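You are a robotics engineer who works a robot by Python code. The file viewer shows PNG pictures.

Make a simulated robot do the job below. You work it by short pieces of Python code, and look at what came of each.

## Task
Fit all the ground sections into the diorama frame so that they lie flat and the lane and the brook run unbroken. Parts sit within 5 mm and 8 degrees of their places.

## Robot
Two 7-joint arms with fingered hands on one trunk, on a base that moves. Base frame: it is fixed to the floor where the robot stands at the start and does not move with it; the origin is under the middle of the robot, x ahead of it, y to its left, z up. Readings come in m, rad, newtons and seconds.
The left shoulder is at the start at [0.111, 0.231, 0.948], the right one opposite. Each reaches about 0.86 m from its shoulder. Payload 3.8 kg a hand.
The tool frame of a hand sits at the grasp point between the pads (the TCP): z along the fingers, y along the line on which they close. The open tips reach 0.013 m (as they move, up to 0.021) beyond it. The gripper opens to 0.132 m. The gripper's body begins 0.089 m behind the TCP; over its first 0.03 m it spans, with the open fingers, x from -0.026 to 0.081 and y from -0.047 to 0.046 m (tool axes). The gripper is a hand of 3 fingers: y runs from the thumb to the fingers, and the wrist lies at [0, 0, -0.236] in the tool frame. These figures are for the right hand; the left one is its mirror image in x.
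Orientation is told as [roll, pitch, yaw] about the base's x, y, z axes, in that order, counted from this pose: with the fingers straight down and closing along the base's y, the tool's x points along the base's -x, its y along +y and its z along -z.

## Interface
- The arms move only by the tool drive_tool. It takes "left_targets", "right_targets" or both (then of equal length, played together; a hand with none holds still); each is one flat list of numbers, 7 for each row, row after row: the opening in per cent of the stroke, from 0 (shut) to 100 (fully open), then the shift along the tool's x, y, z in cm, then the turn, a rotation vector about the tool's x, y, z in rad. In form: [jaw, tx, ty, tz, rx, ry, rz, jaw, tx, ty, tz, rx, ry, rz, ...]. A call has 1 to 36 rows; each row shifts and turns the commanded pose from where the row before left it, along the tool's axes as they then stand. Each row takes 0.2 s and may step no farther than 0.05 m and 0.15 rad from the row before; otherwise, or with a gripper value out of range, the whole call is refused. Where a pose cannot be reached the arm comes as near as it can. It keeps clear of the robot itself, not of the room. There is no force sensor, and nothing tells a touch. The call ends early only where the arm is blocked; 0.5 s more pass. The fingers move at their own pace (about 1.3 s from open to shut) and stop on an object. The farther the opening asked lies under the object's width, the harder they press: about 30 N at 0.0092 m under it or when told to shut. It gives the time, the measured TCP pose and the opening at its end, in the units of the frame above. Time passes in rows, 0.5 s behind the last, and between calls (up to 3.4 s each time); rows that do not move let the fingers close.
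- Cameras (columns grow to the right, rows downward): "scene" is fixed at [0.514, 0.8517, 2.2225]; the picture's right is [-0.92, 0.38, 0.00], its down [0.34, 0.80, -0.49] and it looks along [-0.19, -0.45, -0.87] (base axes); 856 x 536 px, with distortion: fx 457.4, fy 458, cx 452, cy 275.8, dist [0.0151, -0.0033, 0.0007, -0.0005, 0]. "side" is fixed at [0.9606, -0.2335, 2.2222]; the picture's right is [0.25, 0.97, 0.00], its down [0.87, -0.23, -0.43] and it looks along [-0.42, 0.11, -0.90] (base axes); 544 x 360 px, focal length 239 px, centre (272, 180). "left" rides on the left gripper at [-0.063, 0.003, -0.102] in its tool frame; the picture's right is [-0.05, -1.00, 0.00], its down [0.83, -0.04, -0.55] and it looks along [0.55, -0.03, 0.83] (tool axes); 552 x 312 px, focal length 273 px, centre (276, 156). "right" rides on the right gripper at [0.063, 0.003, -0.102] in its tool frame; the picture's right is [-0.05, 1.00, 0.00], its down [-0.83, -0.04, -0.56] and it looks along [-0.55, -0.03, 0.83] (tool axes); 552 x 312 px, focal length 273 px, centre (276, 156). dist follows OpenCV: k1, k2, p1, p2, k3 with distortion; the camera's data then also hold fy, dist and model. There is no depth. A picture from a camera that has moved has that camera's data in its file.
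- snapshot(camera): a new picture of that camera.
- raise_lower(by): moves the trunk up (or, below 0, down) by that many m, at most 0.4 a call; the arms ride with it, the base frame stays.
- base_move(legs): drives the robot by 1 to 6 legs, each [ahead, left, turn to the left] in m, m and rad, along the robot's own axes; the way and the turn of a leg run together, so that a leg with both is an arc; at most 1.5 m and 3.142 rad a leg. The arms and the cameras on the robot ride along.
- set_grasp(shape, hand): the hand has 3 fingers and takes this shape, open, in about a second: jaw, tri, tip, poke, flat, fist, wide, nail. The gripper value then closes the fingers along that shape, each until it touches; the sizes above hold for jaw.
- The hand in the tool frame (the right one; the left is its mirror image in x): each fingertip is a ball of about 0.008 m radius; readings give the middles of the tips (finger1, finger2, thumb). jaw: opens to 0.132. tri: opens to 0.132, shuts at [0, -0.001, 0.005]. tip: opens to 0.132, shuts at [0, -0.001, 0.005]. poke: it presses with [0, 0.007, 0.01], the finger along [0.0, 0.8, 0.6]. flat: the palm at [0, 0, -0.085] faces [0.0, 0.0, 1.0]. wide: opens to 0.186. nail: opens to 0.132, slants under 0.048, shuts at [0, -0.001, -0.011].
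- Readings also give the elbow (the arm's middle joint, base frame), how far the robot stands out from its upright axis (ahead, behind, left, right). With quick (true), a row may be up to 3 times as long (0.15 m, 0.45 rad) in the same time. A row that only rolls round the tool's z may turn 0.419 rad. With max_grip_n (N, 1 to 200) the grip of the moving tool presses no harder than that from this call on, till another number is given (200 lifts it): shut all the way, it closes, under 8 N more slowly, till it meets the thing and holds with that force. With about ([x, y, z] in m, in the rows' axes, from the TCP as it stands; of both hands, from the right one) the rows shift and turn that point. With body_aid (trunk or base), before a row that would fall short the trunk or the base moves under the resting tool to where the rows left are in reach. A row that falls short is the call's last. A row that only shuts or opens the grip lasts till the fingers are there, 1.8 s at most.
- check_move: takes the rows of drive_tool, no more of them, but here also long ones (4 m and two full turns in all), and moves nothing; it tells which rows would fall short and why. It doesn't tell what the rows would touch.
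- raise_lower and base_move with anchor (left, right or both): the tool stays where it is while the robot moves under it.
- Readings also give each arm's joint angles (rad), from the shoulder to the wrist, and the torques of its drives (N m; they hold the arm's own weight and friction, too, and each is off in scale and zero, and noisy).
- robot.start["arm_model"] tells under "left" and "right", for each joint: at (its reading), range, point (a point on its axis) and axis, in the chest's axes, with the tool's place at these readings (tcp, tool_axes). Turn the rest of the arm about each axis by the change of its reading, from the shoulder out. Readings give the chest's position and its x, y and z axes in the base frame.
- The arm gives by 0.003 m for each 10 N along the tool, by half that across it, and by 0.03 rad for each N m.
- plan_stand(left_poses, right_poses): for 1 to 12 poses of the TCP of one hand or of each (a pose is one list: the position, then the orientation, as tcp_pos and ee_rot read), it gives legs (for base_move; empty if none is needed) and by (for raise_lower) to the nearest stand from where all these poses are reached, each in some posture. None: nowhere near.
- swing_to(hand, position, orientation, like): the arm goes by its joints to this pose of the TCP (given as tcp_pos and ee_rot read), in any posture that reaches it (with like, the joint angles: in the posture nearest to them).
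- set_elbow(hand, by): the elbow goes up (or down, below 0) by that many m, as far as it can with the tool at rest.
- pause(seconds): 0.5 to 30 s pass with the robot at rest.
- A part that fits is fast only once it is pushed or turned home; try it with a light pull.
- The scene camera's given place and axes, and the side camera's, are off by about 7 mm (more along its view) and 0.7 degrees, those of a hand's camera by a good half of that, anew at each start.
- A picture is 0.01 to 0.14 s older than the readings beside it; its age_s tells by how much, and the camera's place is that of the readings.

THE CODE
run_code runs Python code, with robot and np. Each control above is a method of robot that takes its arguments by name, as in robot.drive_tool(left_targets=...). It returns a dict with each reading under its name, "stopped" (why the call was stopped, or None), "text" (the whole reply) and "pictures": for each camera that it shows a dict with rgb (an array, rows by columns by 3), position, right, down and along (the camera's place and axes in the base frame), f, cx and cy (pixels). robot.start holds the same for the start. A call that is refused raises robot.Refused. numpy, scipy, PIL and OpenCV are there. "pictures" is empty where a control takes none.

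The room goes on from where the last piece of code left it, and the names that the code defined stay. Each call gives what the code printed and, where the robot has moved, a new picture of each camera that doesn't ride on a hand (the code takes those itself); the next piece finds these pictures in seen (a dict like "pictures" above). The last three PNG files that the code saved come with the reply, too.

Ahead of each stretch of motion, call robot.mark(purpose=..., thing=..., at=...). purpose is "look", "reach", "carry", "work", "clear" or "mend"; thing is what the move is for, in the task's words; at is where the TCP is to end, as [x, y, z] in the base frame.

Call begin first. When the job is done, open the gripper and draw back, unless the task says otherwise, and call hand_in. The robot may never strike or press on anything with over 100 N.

Request:
begin()

```text
The code runs in /workdir/runs/start0.
time_s: 0.0
left_tcp_pos: [0.4345, 0.067, 1.0732]
left_ee_rot: [0.0, -0.001, 0.002]
left_opening: 0.1318
left_shape: jaw
left_fingertips: [[-0.0118, 0.0743, 0.0049], [0.0122, 0.0739, 0.0052], [0.0002, -0.075, 0.0042]]
left_joint angles: [2.937, 0.932, -1.375, 1.4, -0.871, 2.011, -0.293]
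left_joint torques: [11.78, 0.66, 3.61, -3.3, -0.09, 0.05, 0.07]
left_elbow: [0.3395, 0.3117, 1.1654]
right_tcp_pos: [0.3284, -0.2937, 1.0837]
right_ee_rot: [0.0, -0.001, 0.0]
right_opening: 0.1317
right_shape: jaw
right_fingertips: [[0.0127, 0.0735, 0.0043], [-0.0125, 0.0736, 0.0049], [0.0001, -0.0754, 0.0041]]
right_joint angles: [0.963, 2.56, 0.332, 1.649, -0.501, 1.974, 2.169]
right_joint torques: [3.42, 6.54, 3.85, -4.53, 0.08, -0.01, -0.03]
right_elbow: [0.1022, -0.4303, 1.1799]
trunk travel left (down, up): [-0.225, 0.257]
robot x, y, heading: [-0.0005, 0.0002, 0.001]
stands out: [0.522, 0.301, 0.379, 0.509]
chest position: [0.0693, 0.0001, 0.9307]
chest axes: [[0.8015, 0.0, -0.598], [0.0, 1.0, 0.0], [0.598, 0.0, 0.8015]]
at 0 s; pictures: scene, side
```

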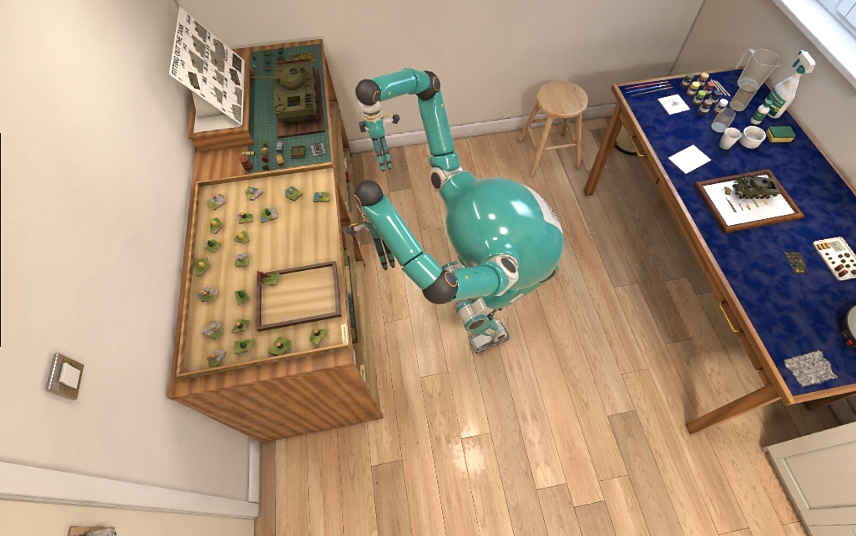

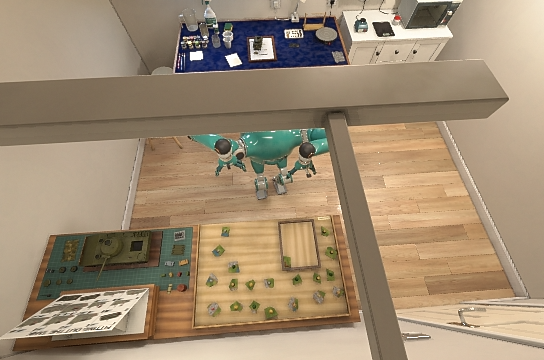

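```python
import numpy as np, cv2, json, os
from PIL import Image
print(robot.start.keys())
for k,v in robot.start['pictures'].items():
    print(k,{a:b for a,b in v.items() if a!='rgb'})
print(robot.start['arm_model'])
S={}
for c in ['scene','side','left','right']:
    r=robot.snapshot(camera=c)
    p=r['pictures'][c]; S[c]=p
    print(c,{a:b for a,b in p.items() if a!='rgb'})
def up(rgb,box,s,fn):
    x0,y0,x1,y1=box
    im=cv2.resize(np.ascontiguousarray(rgb[y0:y1,x0:x1]),None,fx=s,fy=s,interpolation=cv2.INTER_CUBIC)
    Image.fromarray(im).save(fn)
up(S['scene']['rgb'],(165,160,375,390),5,'a.png')
Image.fromarray(np.vstack([S['left']['rgb'],S['right']['rgb']])).resize((1104,1248),Image.BICUBIC).save('b.png')
up(S['side']['rgb'],(185,205,365,335),6,'c.png')
```

```text
dict_keys(['stopped', 'text', 'time_s', 'left_tcp_pos', 'left_ee_rot', 'left_opening', 'left_shape', 'left_fingertips', 'left_joint angles', 'left_joint torques', 'left_elbow', 'right_tcp_pos', 'right_ee_rot', 'right_opening', 'right_shape', 'right_fingertips', 'right_joint angles', 'right_joint torques', 'right_elbow', 'trunk travel left (down, up)', 'robot x, y, heading', 'stands out', 'chest position', 'chest axes', 'pictures', 'arm_model'])
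scene {'position': array([0.514 , 0.8517, 2.2225]), 'right': array([-0.9231,  0.3845,  0.    ]), 'down': array([ 0.335 ,  0.8043, -0.4907]), 'along': array([-0.1887, -0.453 , -0.8713]), 'f': 457.4, 'cx': 452.0, 'cy': 275.8, 'fy': 458.0, 'dist': array([ 0.0151, -0.0033,  0.0007, -0.0005,  0.    ]), 'model': 'radial', 'age_s': 0.034}
right {'position': array([ 0.2634, -0.2892,  1.186 ]), 'right': array([5.280e-02, 9.986e-01, 2.000e-04]), 'down': array([ 0.8293, -0.0439,  0.5571]), 'along': array([ 0.5563, -0.0293, -0.8305]), 'f': 272.7, 'cx': 276.0, 'cy': 156.0, 'age_s': 0.046}
left {'position': array([0.4983, 0.07  , 1.1763]), 'right': array([ 0.0544, -0.9985,  0.0013]), 'down': array([-0.831 , -0.0445,  0.5544]), 'along': array([-0.5536, -0.0312, -0.8323]), 'f': 272.7, 'cx': 276.0, 'cy': 156.0, 'age_s': 0.048}
side {'position': array([ 0.9606, -0.2335,  2.2222]), 'right': array([0.2498, 0.9683, 0.    ]), 'down': array([ 0.8733, -0.2253, -0.432 ]), 'along': array([-0.4183,  0.1079, -0.9019]), 'f': 239.4, 'cx': 272.0, 'cy': 180.0, 'age_s': 0.031}
{'left': {'at': [2.93739, 0.93113, -1.3748, 1.39993, -0.87057, 2.00992, -0.29287], 'range': [[-1.15192, 2.96706], [-0.40143, 2.56563], [-2.56563, 2.56563], [0.03491, 2.51327], [-2.86234, 2.86234], [-2.00713, 2.00713], [-3.00197, 3.00197]], 'point': [[0.02, 0.1739, 0.0], [0.0241, 0.231, 0.0386], [0.04, 0.2629, 0.1285], [0.0748, 0.3097, 0.3485], [0.0757, 0.2416, 0.4213], [0.0667, 0.0664, 0.5221], [0.0996, 0.0663, 0.4781]], 'axis': [[0.0, -0.9553, -0.2955], [-0.9792, -0.0599, 0.1938], [-0.1638, -0.3301, -0.9296], [0.9838, -0.1247, -0.129], [0.0445, 0.8659, -0.4982], [0.7669, 0.2901, 0.5725], [-0.5984, 0.0007, 0.8012]], 'slides': [False, False, False, False, False, False, False], 'tcp': [0.2081, 0.0662, 0.3328], 'tool_axes': [[-0.8012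, -0.0014, -0.5984], [-0.0007, 1.0, -0.0014], [0.5984, -0.0007, -0.8012]]}, 'right': {'at': [0.96307, 2.56005, 0.33109, 1.64986, -0.50108, 1.97432, 2.16875], 'range': [[-1.15192, 2.96706], [-0.40143, 2.56563], [-2.56563, 2.56563], [0.03491, 2.51327], [-2.86234, 2.86234], [-2.00713, 2.00713], [-3.00197, 3.00197]], 'point': [[0.02, -0.1739, 0.0], [0.0367, -0.2403, 0.0084], [-0.0137, -0.3013, 0.064], [-0.1217, -0.4296, 0.2179], [-0.1006, -0.3977, 0.3101], [-0.0249, -0.293, 0.4658], [0.008, -0.293, 0.4217]], 'axis': [[0.0, -0.9553, 0.2955], [-0.571, -0.2426, -0.7843], [-0.522, -0.63, 0.575], [-0.7848, 0.6188, -0.0345], [0.3742, 0.5176, 0.7694], [-0.4511, 0.8266, -0.3366], [0.5982, 0.0001, -0.8014]], 'slides': [False, False, False, False, False, False, False], 'tcp': [0.1165, -0.293, 0.2764], 'tool_axes': [[-0.8014, 0.0001, -0.5982], [0.0001, 1.0, 0.0001], [0.5982, 0.0001, -0.8014]]}}
scene {'position': array([0.514 , 0.8517, 2.2225]), 'right': array([-0.9231,  0.3845,  0.    ]), 'down': array([ 0.335 ,  0.8043, -0.4907]), 'along': array([-0.1887, -0.453 , -0.8713]), 'f': 457.4, 'cx': 452.0, 'cy': 275.8, 'fy': 458.0, 'dist': array([ 0.0151, -0.0033,  0.0007, -0.0005,  0.    ]), 'model': 'radial', 'age_s': 0.034}
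side {'position': array([ 0.9606, -0.2335,  2.2222]), 'right': array([0.2498, 0.9683, 0.    ]), 'down': array([ 0.8733, -0.2253, -0.432 ]), 'along': array([-0.4183,  0.1079, -0.9019]), 'f': 239.4, 'cx': 272.0, 'cy': 180.0, 'age_s': 0.031}
left {'position': array([0.4983, 0.07  , 1.1763]), 'right': array([ 0.0544, -0.9985,  0.0013]), 'down': array([-0.831 , -0.0445,  0.5544]), 'along': array([-0.5536, -0.0312, -0.8323]), 'f': 272.7, 'cx': 276.0, 'cy': 156.0, 'age_s': 0.048}
right {'position': array([ 0.2634, -0.2892,  1.186 ]), 'right': array([5.280e-02, 9.986e-01, 2.000e-04]), 'down': array([ 0.8293, -0.0439,  0.5571]), 'along': array([ 0.5563, -0.0293, -0.8305]), 'f': 272.7, 'cx': 276.0, 'cy': 156.0, 'age_s': 0.046}
at 0 s; pictures: a.png, b.png, c.png
```

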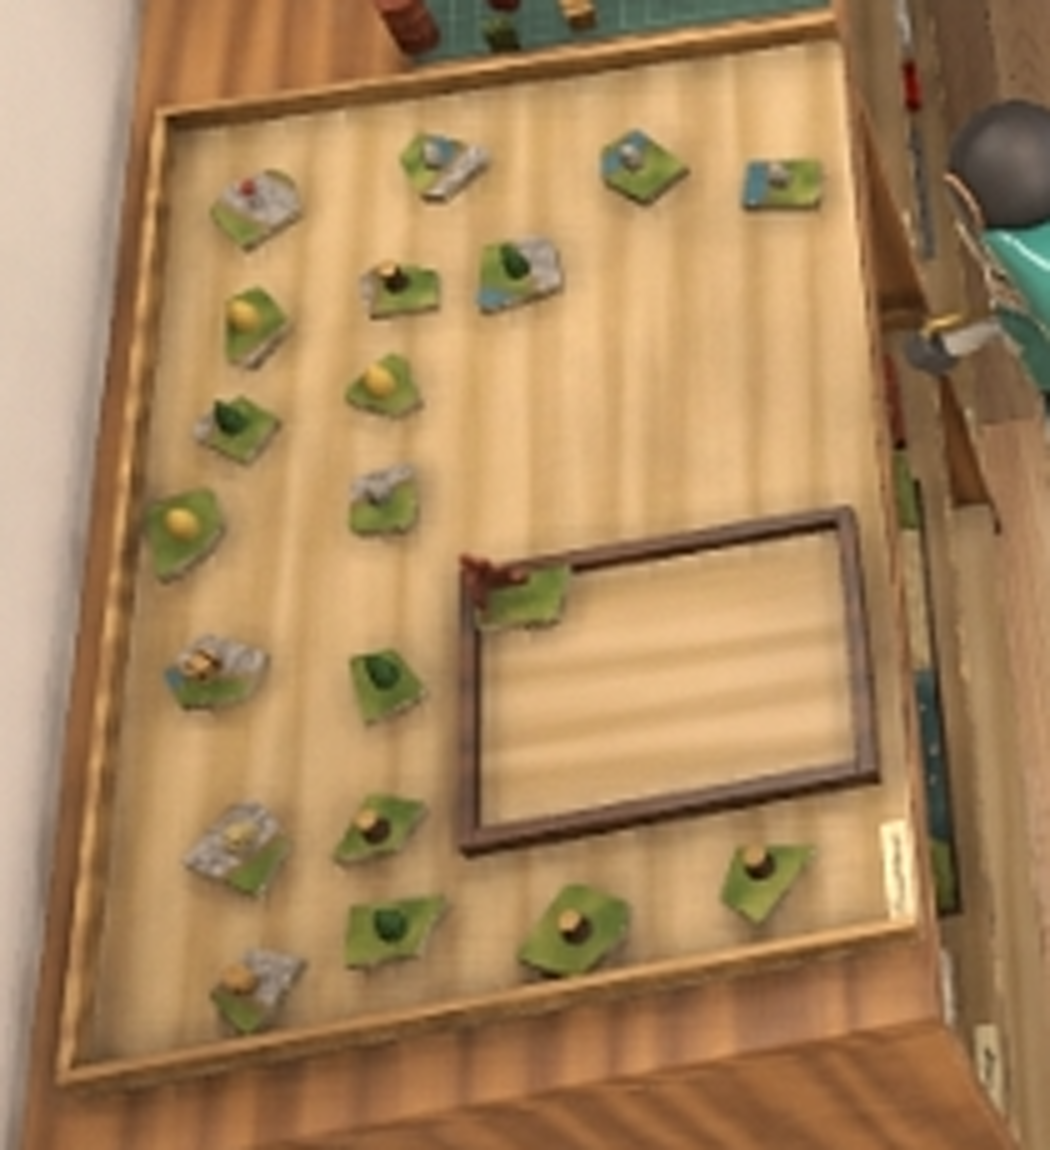

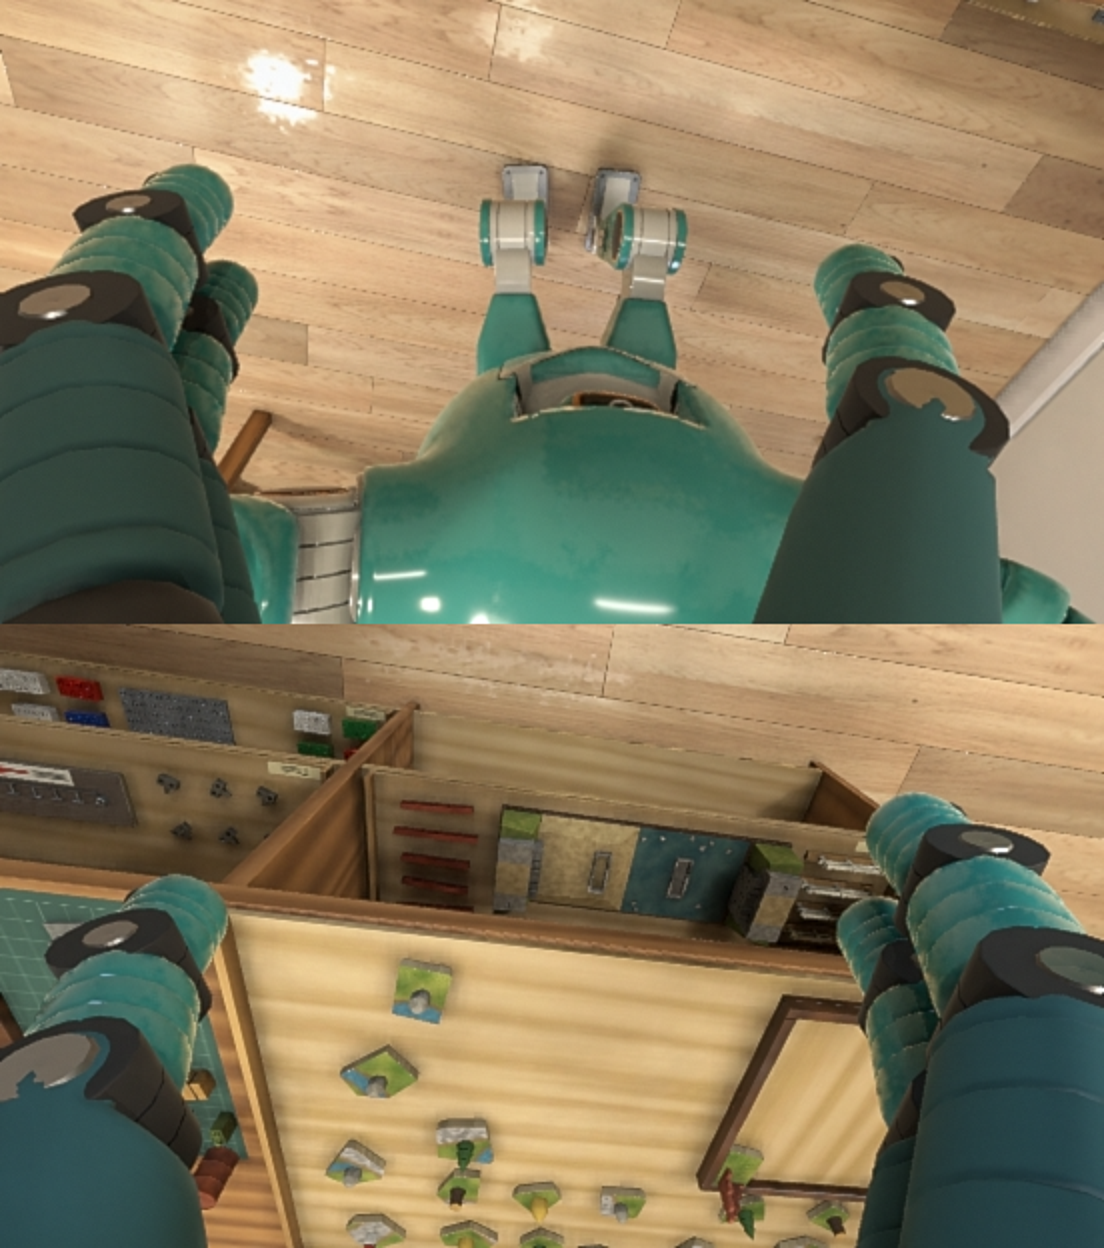

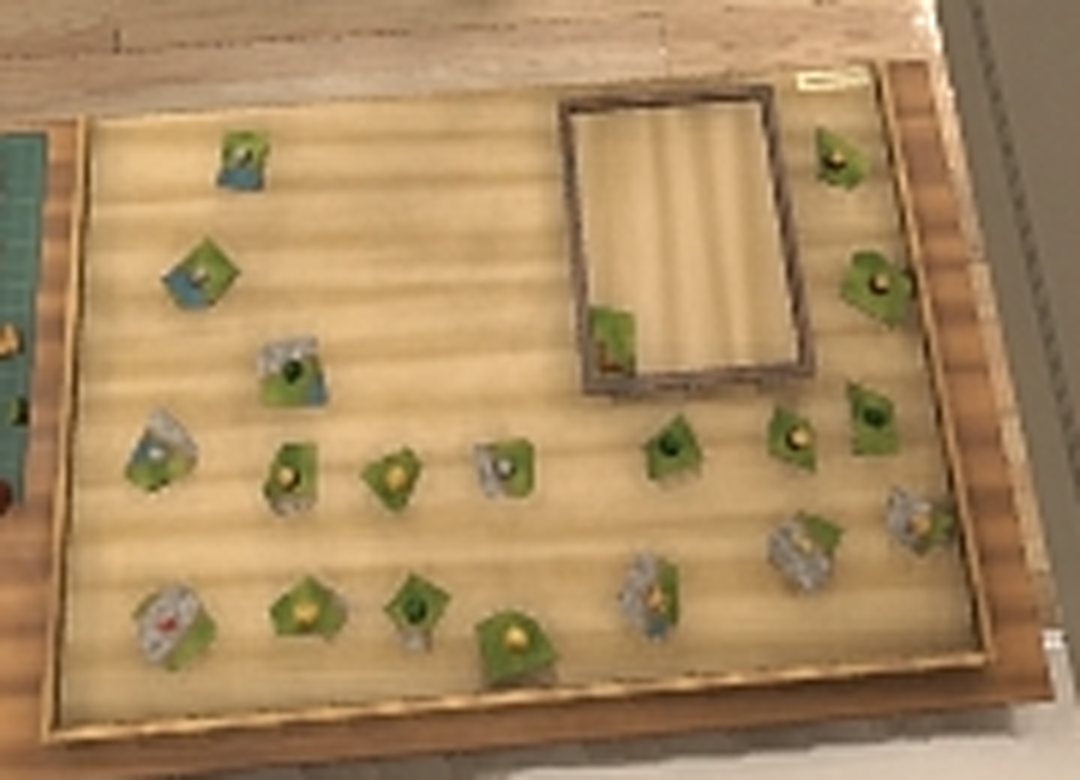

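```python
def ray(p,u,v):
    if 'dist' in p and p.get('dist') is not None:
        K=np.array([[p['f'],0,p['cx']],[0,p.get('fy',p['f']),p['cy']],[0,0,1]])
        x,y=cv2.undistortPoints(np.array([[[u,v]]],float),K,np.array(p['dist'],float))[0,0]
    else:
        x=(u-p['cx'])/p['f']; y=(v-p['cy'])/p['f']
    d=x*np.array(p['right'])+y*np.array(p['down'])+np.array(p['along'])
    return np.array(p['position']),d/np.linalg.norm(d)
def onz(p,u,v,z):
    o,d=ray(p,u,v); return o+d*(z-o[2])/d[2]
def proj(p,X):
    X=np.asarray(X,float); D=X-np.array(p['position'])
    z=D@np.array(p['along']); x=D@np.array(p['right'])/z; y=D@np.array(p['down'])/z
    if 'dist' in p and p.get('dist') is not None:
        k1,k2,p1,p2,k3=p['dist']; r2=x*x+y*y; rad=1+k1*r2+k2*r2*r2+k3*r2**3
        x,y=x*rad+2*p1*x*y+p2*(r2+2*x*x), y*rad+p1*(r2+2*y*y)+2*p2*x*y
    return np.stack([p['cx']+p['f']*x,p['cy']+p.get('fy',p['f'])*y],-1)
def tri(obs):
    A=np.zeros((3,3));b=np.zeros(3);R=[]
    for p,u,v in obs:
        o,d=ray(p,u,v);M=np.eye(3)-np.outer(d,d);A+=M;b+=M@o;R.append((o,M))
    X=np.linalg.solve(A,b);return X,[round(float(np.linalg.norm(M@(X-o))),4) for o,M in R]
sc=lambda x,y:(S['scene'],165+(x+.5)/5-.5,160+(y+.5)/5-.5)
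sd=lambda x,y:(S['side'],185+(x+.5)/6-.5,205+(y+.5)/6-.5)
rt=lambda x,y:(S['right'],(x+.5)/2-.5,(y-624+.5)/2-.5)
for n,o in dict(fr_nr=[sc(852,507),sd(559,99),rt(783,997)],fr_fr=[sc(461,565),sd(584,394),rt(697,1185)],fr_fl=[sc(461,850),sd(815,378)],fr_nl=[sc(880,775),sd(773,86)],
  p1=[sc(783,185),sd(243,160),rt(422,990)],p2=[sc(688,172),sd(208,238),rt(389,1046)],tray_fr=[sc(158,110),sd(47,741)],tray_fl=[sc(58,1082),sd(990,664)]).items():
    print(n,tri(o))
def ortho(p,z,x0,x1,y0,y1,res):
    # image: up=+x, left=+y
    xs=np.arange(x1,x0,-res); ys=np.arange(y1,y0,-res)
    X,Y=np.meshgrid(xs,ys,indexing='ij')
    uv=proj(p,np.stack([X,Y,np.full_like(X,z)],-1)).astype(np.float32)
    return cv2.remap(p['rgb'],uv[...,0],uv[...,1],cv2.INTER_CUBIC)
```

```text
fr_nr (array([ 0.5801369 , -0.10078784,  0.81587346]), [0.007, 0.0023, 0.0055])
fr_fr (array([ 0.84953051, -0.15288723,  0.8248519 ]), [0.0106, 0.008, 0.0048])
fr_fl (array([0.89004021, 0.05899019, 0.80925401]), [0.0067, 0.0067])
fr_nl (array([0.61735022, 0.11230835, 0.80833296]), [0.0044, 0.0044])
p1 (array([ 0.55616597, -0.41673348,  0.80973443]), [0.0132, 0.0063, 0.0085])
p2 (array([ 0.6222542 , -0.46102405,  0.80882311]), [0.0142, 0.0071, 0.009])
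tray_fr (array([ 0.99503954, -0.66506347,  0.81124075]), [0.0134, 0.0134])
tray_fl (array([1.14595677, 0.12407259, 0.82098946]), [0.0058, 0.0058])
at 0 s; pictures: none, as the robot has not moved
```

```python
o1=ortho(S['scene'],0.808,0.42,1.2,-0.72,0.25,0.0008)
o2=ortho(S['side'],0.808,0.42,1.2,-0.72,0.25,0.0008)
o3=ortho(S['right'],0.808,0.42,1.2,-0.72,0.25,0.0008)
Image.fromarray(o1).save('a.png');Image.fromarray(o2).save('b.png');Image.fromarray(o3).save('c.png')
import inspect
print([m for m in dir(robot) if not m.startswith('_')])
```

```text
['Refused', 'start']
at 0 s; pictures: a.png, b.png, c.png
```

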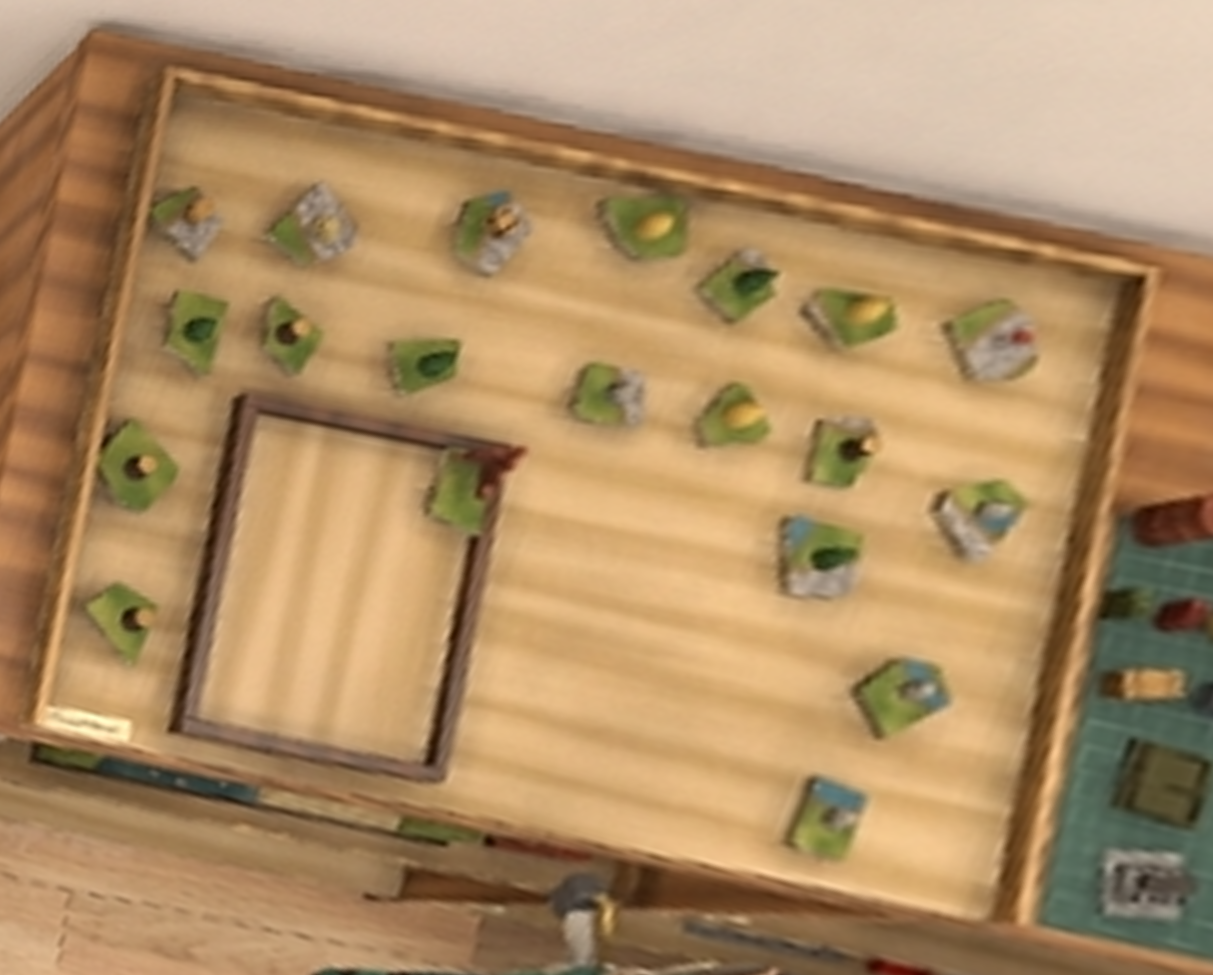

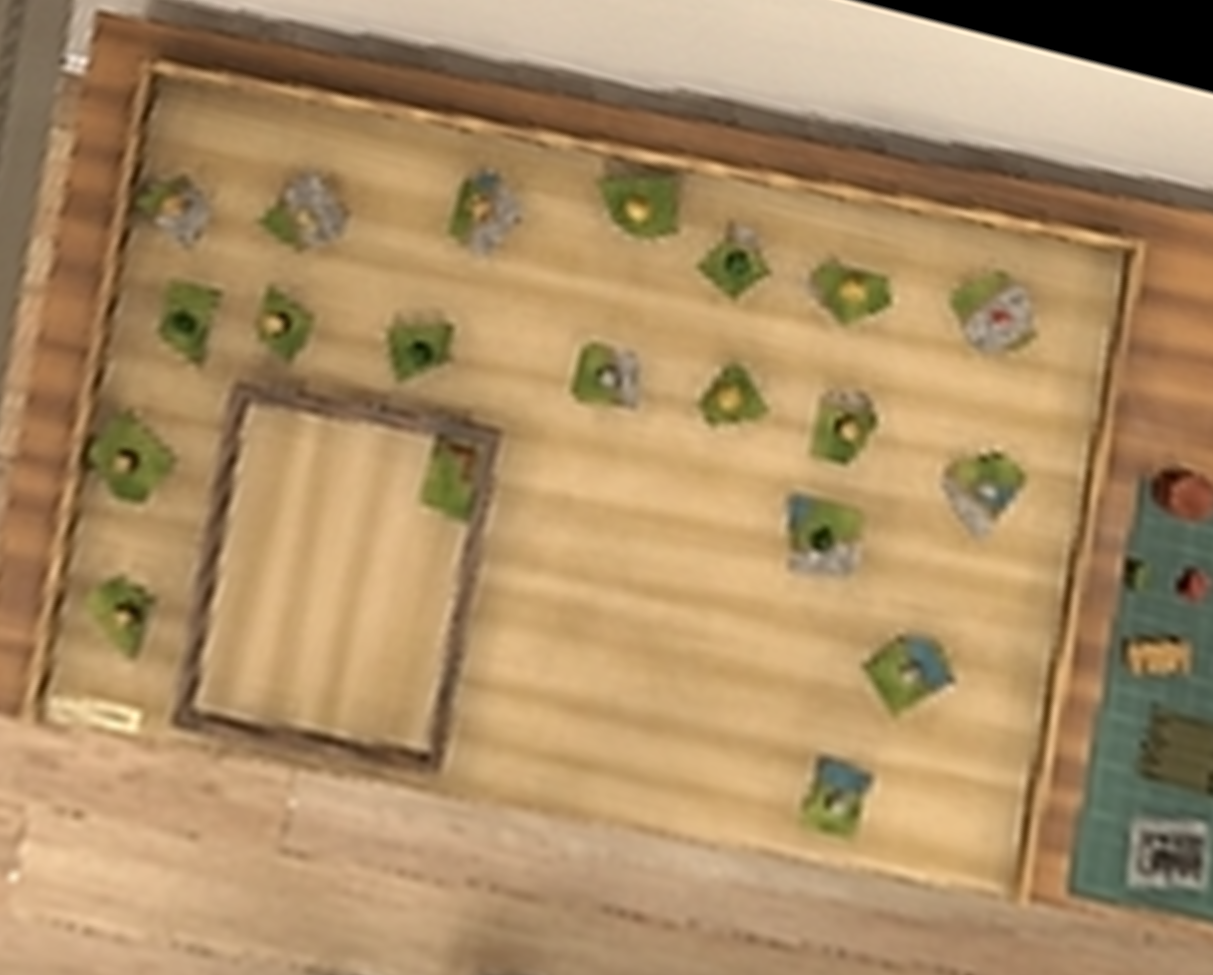

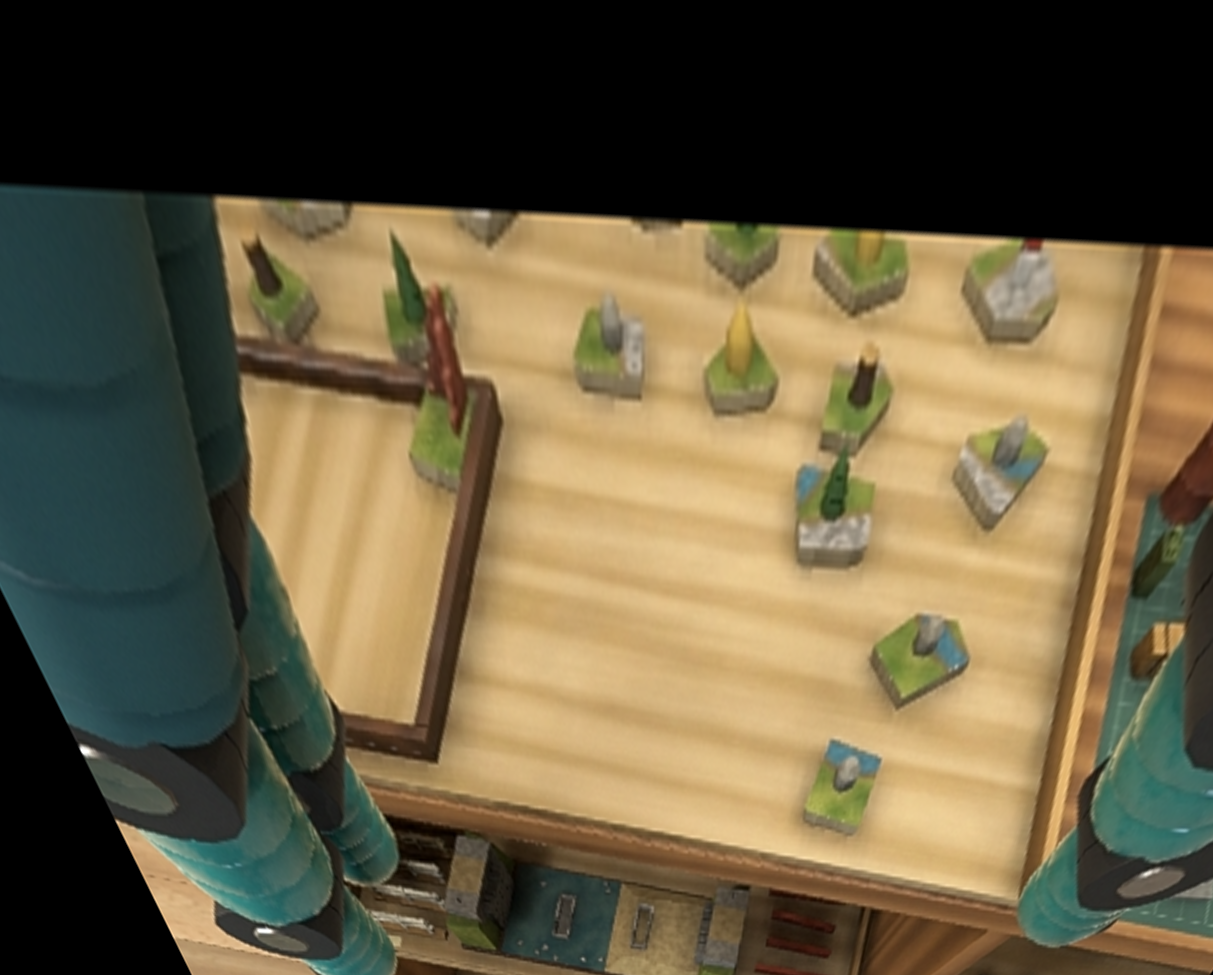

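```python
up(S['scene']['rgb'],(330,50,600,370),4,'a.png')
up(S['side']['rgb'],(180,115,340,230),7,'b.png')
print('toes',onz(S['left'],262,83,0.02),onz(S['left'],309,86,0.02))
from scipy.spatial.transform import Rotation as Rot
R0=np.diag([-1.,1,-1])
def rpy2R(r): return Rot.from_euler('xyz',r).as_matrix()@R0
def R2rpy(R): return Rot.from_matrix(R@R0.T).as_euler('xyz')
for name,(l,r) in dict(all=([[1.028,0.104,0.84,0,0,0],[1.024,0,0.84,0,0,0],[0.62,0.07,0.84,0,0,0],[0.82,-0.1,0.84,0,0,0]],[[1.028,-0.264,0.84,0,0,0],[0.938,-0.544,0.84,0,0,0],[0.548,-0.418,0.84,0,0,0],[0.85,0.03,0.84,0,0,0],[0.63,0.07,0.84,0,0,0]])).items():
    print(robot.plan_stand(left_poses=l,right_poses=r)['text'])
print(robot.plan_stand(right_poses=[[1.028,-0.264,0.84,0,0,0]])['text'])
print(robot.plan_stand(right_poses=[[1.028,-0.264,0.90,0,0,0]])['text'])
print(robot.plan_stand(left_poses=[[1.028,0.104,0.84,0,0,0]])['text'])
```

```text
toes [0.10459713 0.10769599 0.02      ] [ 0.10232007 -0.09684723  0.02      ]
legs: None
by: None
legs: [[0.3, 0.075, 0.0], [0.0, 0.0, 0.524]]
by: 0.1
legs: [[0.3, 0.075, 0.0], [0.0, 0.0, 0.524]]
by: 0.1
legs: [[0.3, 0.075, 0.0], [0.0, 0.0, -1.047]]
by: 0.0
at 0 s; pictures: scene, side, a.png, b.png
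```

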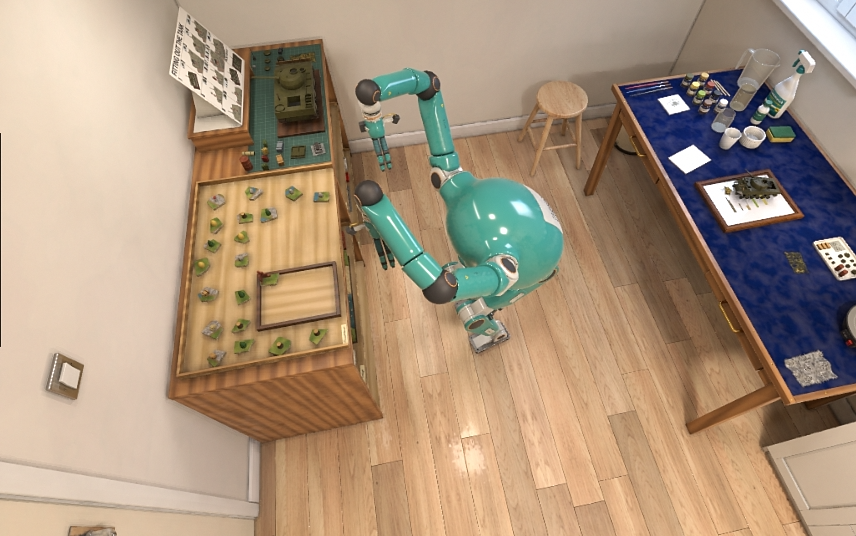

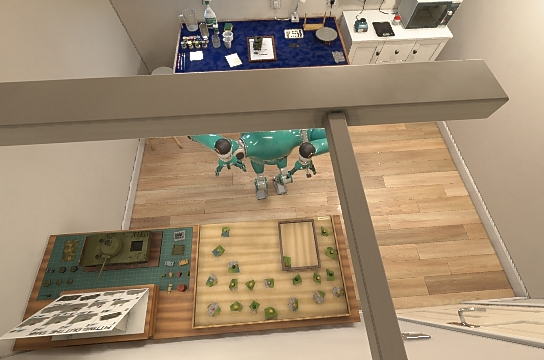

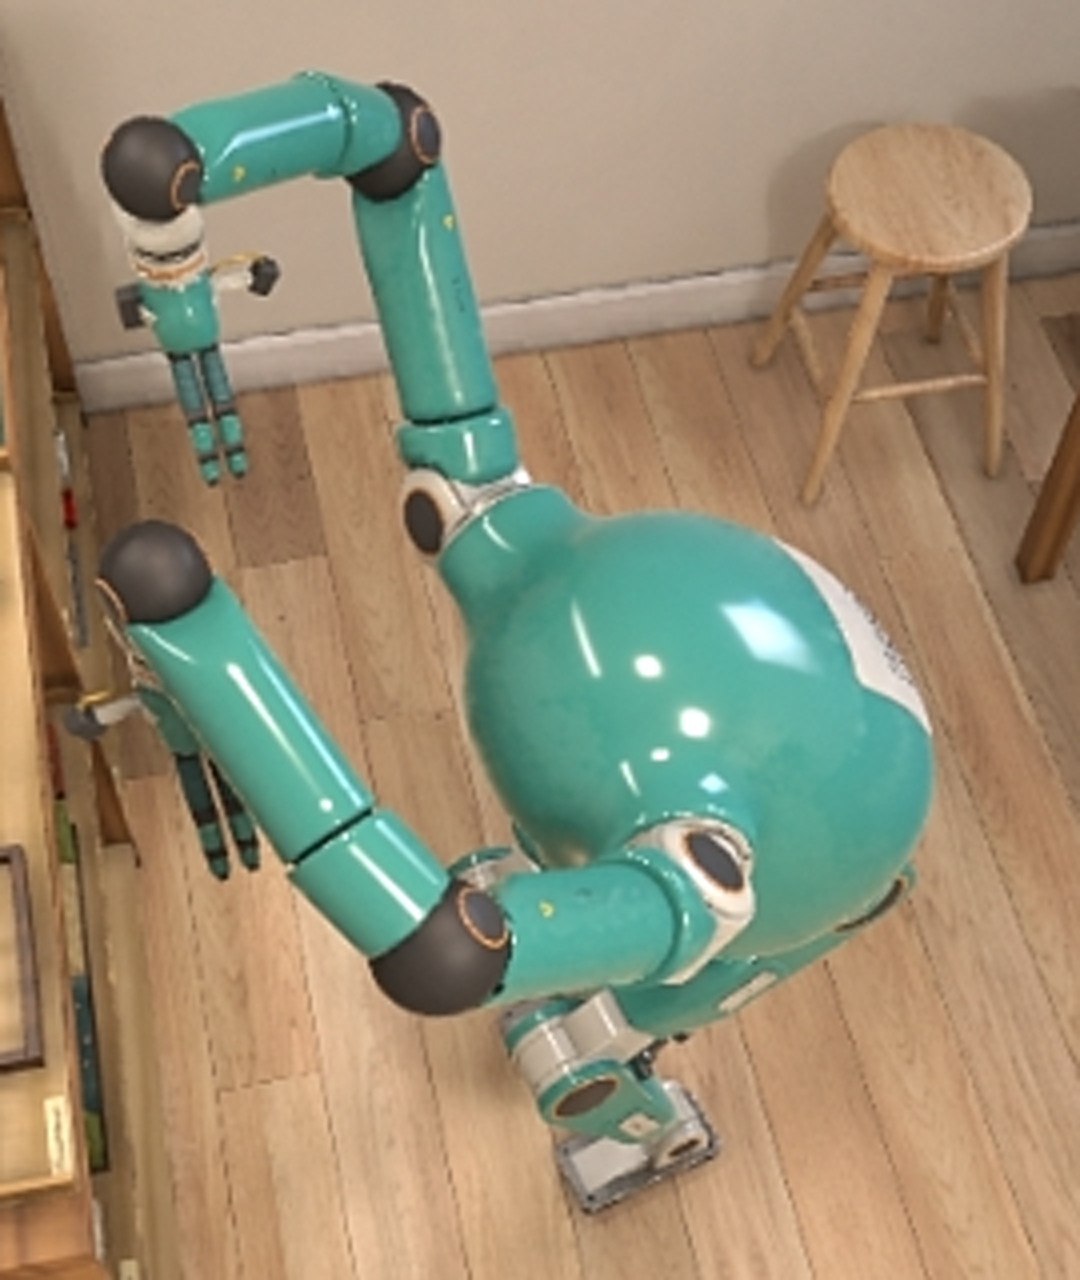

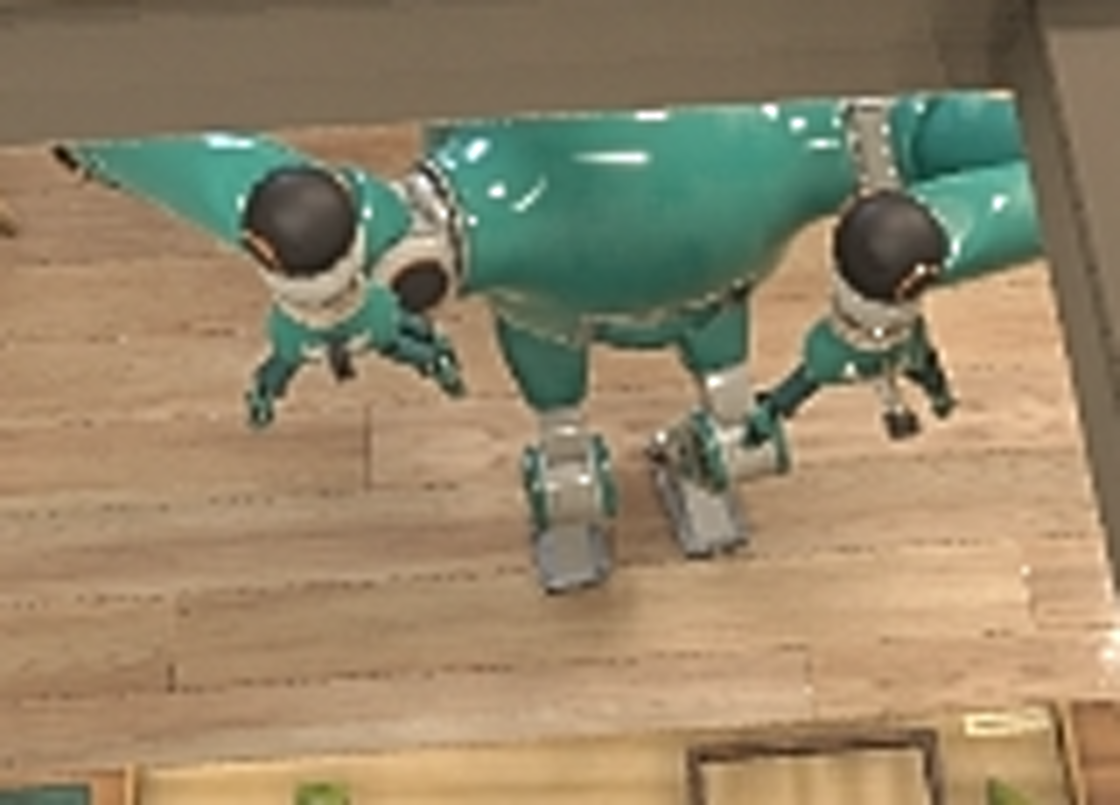

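```python
sc2=lambda x,y:(S['scene'],330+(x+.5)/4-.5,50+(y+.5)/4-.5)
sd2=lambda x,y:(S['side'],180+(x+.5)/7-.5,115+(y+.5)/7-.5)
print('knee L',tri([sc2(545,1045),sd2(735,445),(S['left'],257,115)]))
print('knee R',tri([sd2(568,480),(S['left'],325,118)]))
print('chest lip',tri([sd2(640,346),(S['left'],300,174)]))
print('neck corner',tri([sd2(588,340),(S['left'],342,190)]))
for uv in [(468,690),(490,780),(530,840),(480,630)]:
    o,d=ray(*sc2(*uv)); print(uv,[np.round(o+d*(y-o[1])/d[1],3) for y in (0.1,0,-0.1)])
for z in (0.95,0.9,0.85,0.8,0.75):
    print(z,onz(*sd2(640,346),z).round(3),onz(S['left'],300,174,z).round(3))
# table front
for uv in [(110,447),(440,472),(300,460)]:
    print(onz(S['right'],uv[0]*1.0,uv[1]-312,0.8).round(3))
AM=robot.start['arm_model']
def fk(hand,q):
    m=AM[hand]; T=np.eye(4); pts=[];axs=[]
    for i in range(7):
        a=np.array(m['axis'][i]);a=a/np.linalg.norm(a);p=np.array(m['point'][i])
        pts.append(T[:3,:3]@p+T[:3,3]);axs.append(T[:3,:3]@a)
        Rm=Rot.from_rotvec(a*(q[i]-m['at'][i])).as_matrix()
        M=np.eye(4);M[:3,:3]=Rm;M[:3,3]=p-Rm@p;T=T@M
    Ra=np.array(m['tool_axes']).T
    return T[:3,:3]@np.array(m['tcp'])+T[:3,3],T[:3,:3]@Ra,np.array(pts),np.array(axs)
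st=robot.start
Cp=np.array(st['chest position']);CR=np.array(st['chest axes']).T
for h in('left','right'):
    p,R,pts,ax=fk(h,st[h+'_joint angles']);print(h,Cp+CR@p,(CR@R).round(3)); print((Cp+pts@CR.T).round(3), np.linalg.norm(np.diff(pts,axis=0),axis=1))
```

```text
knee L (array([0.13355393, 0.09766656, 0.41151382]), [0.0025, 0.0083, 0.0105])
knee R (array([ 0.11060343, -0.11254292,  0.36589992]), [0.0056, 0.0056])
chest lip (array([ 0.08670752, -0.01502256,  0.62999126]), [0.0027, 0.0027])
neck corner (array([ 0.13963788, -0.08346618,  0.7542137 ]), [0.002, 0.002])
(468, 690) [array([0.218, 0.1  , 1.114]), array([0.179, 0.   , 0.966]), array([ 0.14 , -0.1  ,  0.819])]
(490, 780) [array([0.2  , 0.1  , 0.982]), array([0.159, 0.   , 0.817]), array([ 0.117, -0.1  ,  0.652])]
(530, 840) [array([0.163, 0.1  , 0.865]), array([0.116, 0.   , 0.684]), array([ 0.069, -0.1  ,  0.504])]
(480, 630) [array([0.208, 0.1  , 1.181]), array([0.168, 0.   , 1.042]), array([ 0.127, -0.1  ,  0.904])]
0.95 [ 0.264 -0.06   0.95 ] [0.327 0.035 0.95 ]
0.9 [ 0.237 -0.053  0.9  ] [0.289 0.028 0.9  ]
0.85 [ 0.21  -0.047  0.85 ] [0.251 0.02  0.85 ]
0.8 [ 0.182 -0.04   0.8  ] [0.213 0.012 0.8  ]
0.75 [ 0.155 -0.033  0.75 ] [0.175 0.005 0.75 ]
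[ 0.467 -0.569  0.8  ]
[ 0.545 -0.021  0.8  ]
[ 0.508 -0.262  0.8  ]
left [0.43530587 0.06689873 1.07291487] [[-1.    -0.002  0.   ]
 [-0.002  1.     0.   ]
 [-0.     0.    -1.   ]]
[[0.085 0.174 0.919]
 [0.112 0.231 0.947]
 [0.178 0.263 1.01 ]
 [0.338 0.31  1.165]
 [0.382 0.242 1.223]
 [0.435 0.067 1.309]
 [0.435 0.067 1.254]] [0.06904477 0.09670796 0.22759895 0.09969082 0.20232815 0.05494015]
right [ 0.32807014 -0.29271298  1.08287647] [[-1.     0.     0.001]
 [-0.     1.     0.001]
 [-0.001  0.001 -1.   ]]
[[ 0.085 -0.174  0.919]
 [ 0.104 -0.24   0.915]
 [ 0.097 -0.301  0.99 ]
 [ 0.102 -0.429  1.178]
 [ 0.174 -0.398  1.239]
 [ 0.328 -0.293  1.319]
 [ 0.328 -0.293  1.264]] [0.06898123 0.09670843 0.22761832 0.09981813 0.20232417 0.05502018]
at 0 s; pictures: none, as the robot has not moved
```

```python
import time
t=time.time()
for z in (0.84,0.9):
  for x in (0.66,0.69,0.71,0.72,0.73,0.74,0.76,0.78):
    r=robot.plan_stand(right_poses=[[x,-0.231,z,0,0,0]])
    print(z,x,r['legs'],r['by'])
print(time.time()-t)
def chk(hand,p,R,st):
    p0=np.array(st[hand+'_tcp_pos']);Rr=rpy2R(st[hand+'_ee_rot'])
    row=[100]+list(Rr.T@(np.array(p)-p0)*100)+list(Rot.from_matrix(Rr.T@R).as_rotvec())
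    return robot.check_move(**{hand+'_targets':row})
for x in (0.68,0.70,0.72,0.74,0.76):
    print(x,chk('right',[x,-0.231,0.84],R0,st)['text'])
```

```text
0.84 0.66 [[0.15, 0.0, 0.0]] 0.0
0.84 0.69 [[0.15, 0.0, 0.0]] 0.0
0.84 0.71 [[0.15, 0.0, 0.0]] 0.0
0.84 0.72 [[0.15, 0.0, 0.0]] 0.0
0.84 0.73 [[0.15, 0.0, 0.0]] 0.0
0.84 0.74 [[0.225, 0.0, 0.0]] 0.0
0.84 0.76 [[0.225, 0.0, 0.0]] 0.0
0.84 0.78 [[0.225, 0.0, 0.0]] 0.0
0.9 0.66 [[0.15, 0.0, 0.0]] 0.0
0.9 0.69 [[0.15, 0.0, 0.0]] 0.0
0.9 0.71 [[0.15, 0.0, 0.0]] 0.1
0.9 0.72 [[0.15, 0.0, 0.0]] 0.1
0.9 0.73 [[0.225, 0.0, 0.0]] 0.0
0.9 0.74 [[0.225, 0.0, 0.0]] 0.0
0.9 0.76 [[0.225, 0.0, 0.0]] 0.0
0.9 0.78 [[0.225, 0.0, 0.0]] 0.0
5.19005012512207
0.68 right hand would fall short: row 1 (row 1: joint 2 at its end (1 is at the shoulder); short by 0.137 m and 0.0 rad; another posture of the arm reaches the last pose; with body_aid the robot looks for a place from which the rows are in reach)
right fingertips at the last pose, as now bent (base frame): [[0.667, -0.156, 0.834], [0.691, -0.156, 0.834], [0.679, -0.305, 0.835]]
0.7 right hand would fall short: row 1 (row 1: joint 2 at its end (1 is at the shoulder); short by 0.162 m and 0.0 rad; another posture of the arm reaches the last pose; with body_aid the robot looks for a place from which the rows are in reach)
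right fingertips at the last pose, as now bent (base frame): [[0.687, -0.156, 0.834], [0.711, -0.156, 0.834], [0.699, -0.305, 0.835]]
0.72 right hand would fall short: row 1 (row 1: joint 2 at its end (1 is at the shoulder); short by 0.185 m and 0.0 rad; another posture of the arm reaches the last pose; with body_aid the robot looks for a place from which the rows are in reach)
right fingertips at the last pose, as now bent (base frame): [[0.707, -0.156, 0.834], [0.731, -0.156, 0.834], [0.719, -0.305, 0.835]]
0.74 right hand would fall short: row 1 (row 1: joint 2 at its end (1 is at the shoulder); short by 0.206 m and 0.0 rad; no clear posture reaches the last pose from here; it does with the base 0.1 m ahead and 0.0 to the left; it does with the tool turned by [0.0, -0.262, 0.0] rad about the base axes; with body_aid the robot looks for a place from which the rows are in reach)
right fingertips at the last pose, as now bent (base frame): [[0.727, -0.156, 0.834], [0.751, -0.156, 0.834], [0.739, -0.305, 0.835]]
0.76 right hand would fall short: row 1 (row 1: joint 2 at its end (1 is at the shoulder); short by 0.233 m and 0.0 rad; no clear posture reaches the last pose from here; it does with the base 0.1 m ahead and 0.0 to the left; it does with the tool turned by [0.367, -0.367, 0.0] rad about the base axes; with body_aid the robot looks for a place from which the rows are in reach)
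right fingertips at the last pose, as now bent (base frame): [[0.747, -0.156, 0.834], [0.771, -0.156, 0.834], [0.759, -0.305, 0.835]]
at 0 s; pictures: scene, side
```

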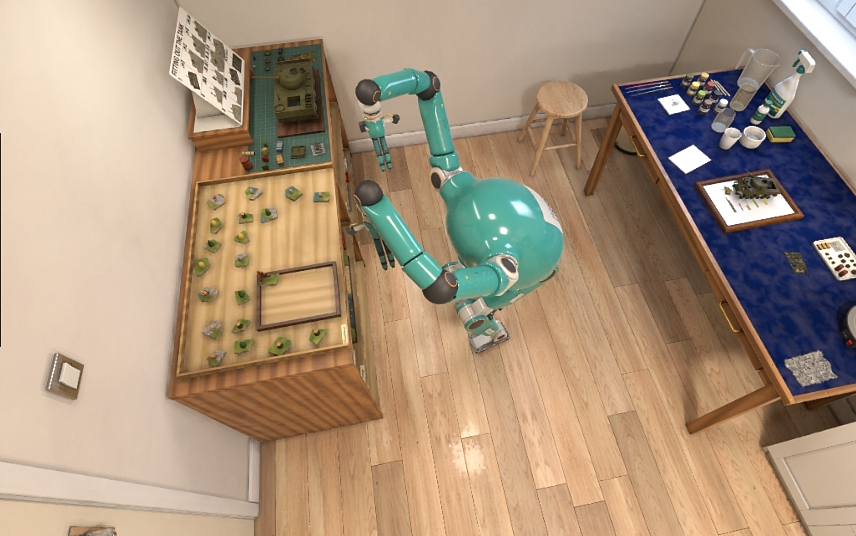

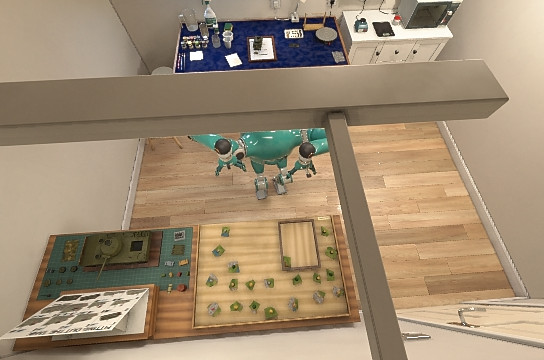

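```python
TA=np.radians(-11.3)
def uv_(X): return np.round([np.cos(TA)*X[0]+np.sin(TA)*X[1],-np.sin(TA)*X[0]+np.cos(TA)*X[1],X[2]],3)
up(S['scene']['rgb'],(300,150,420,440),4,'a.png')
up(S['right']['rgb'],(0,0,552,200),3,'b.png')
up(S['left']['rgb'],(200,60,400,230),6,'c.png')
print('bottom FL scene',uv_(onz(S['scene'],382,417,0)),'top',uv_(onz(S['scene'],353,364,0.79)))
print('mid panel foot',uv_(onz(S['right'],207,40,0)),'left panel foot',uv_(onz(S['right'],407,69,0)))
for u,v in [(130,132),(250,146),(400,161)]:
    print(uv_(onz(S['right'],u,v,0.79)))
```

```text
bottom FL scene [0.567 0.396 0.   ] top [0.557 0.403 0.79 ]
mid panel foot [ 0.579 -0.477  0.   ] left panel foot [0.574 0.377 0.   ]
[ 0.565 -0.439  0.79 ]
[ 0.564 -0.241  0.79 ]
[0.557 0.025 0.79 ]
at 0 s; pictures: a.png, b.png, c.png
```

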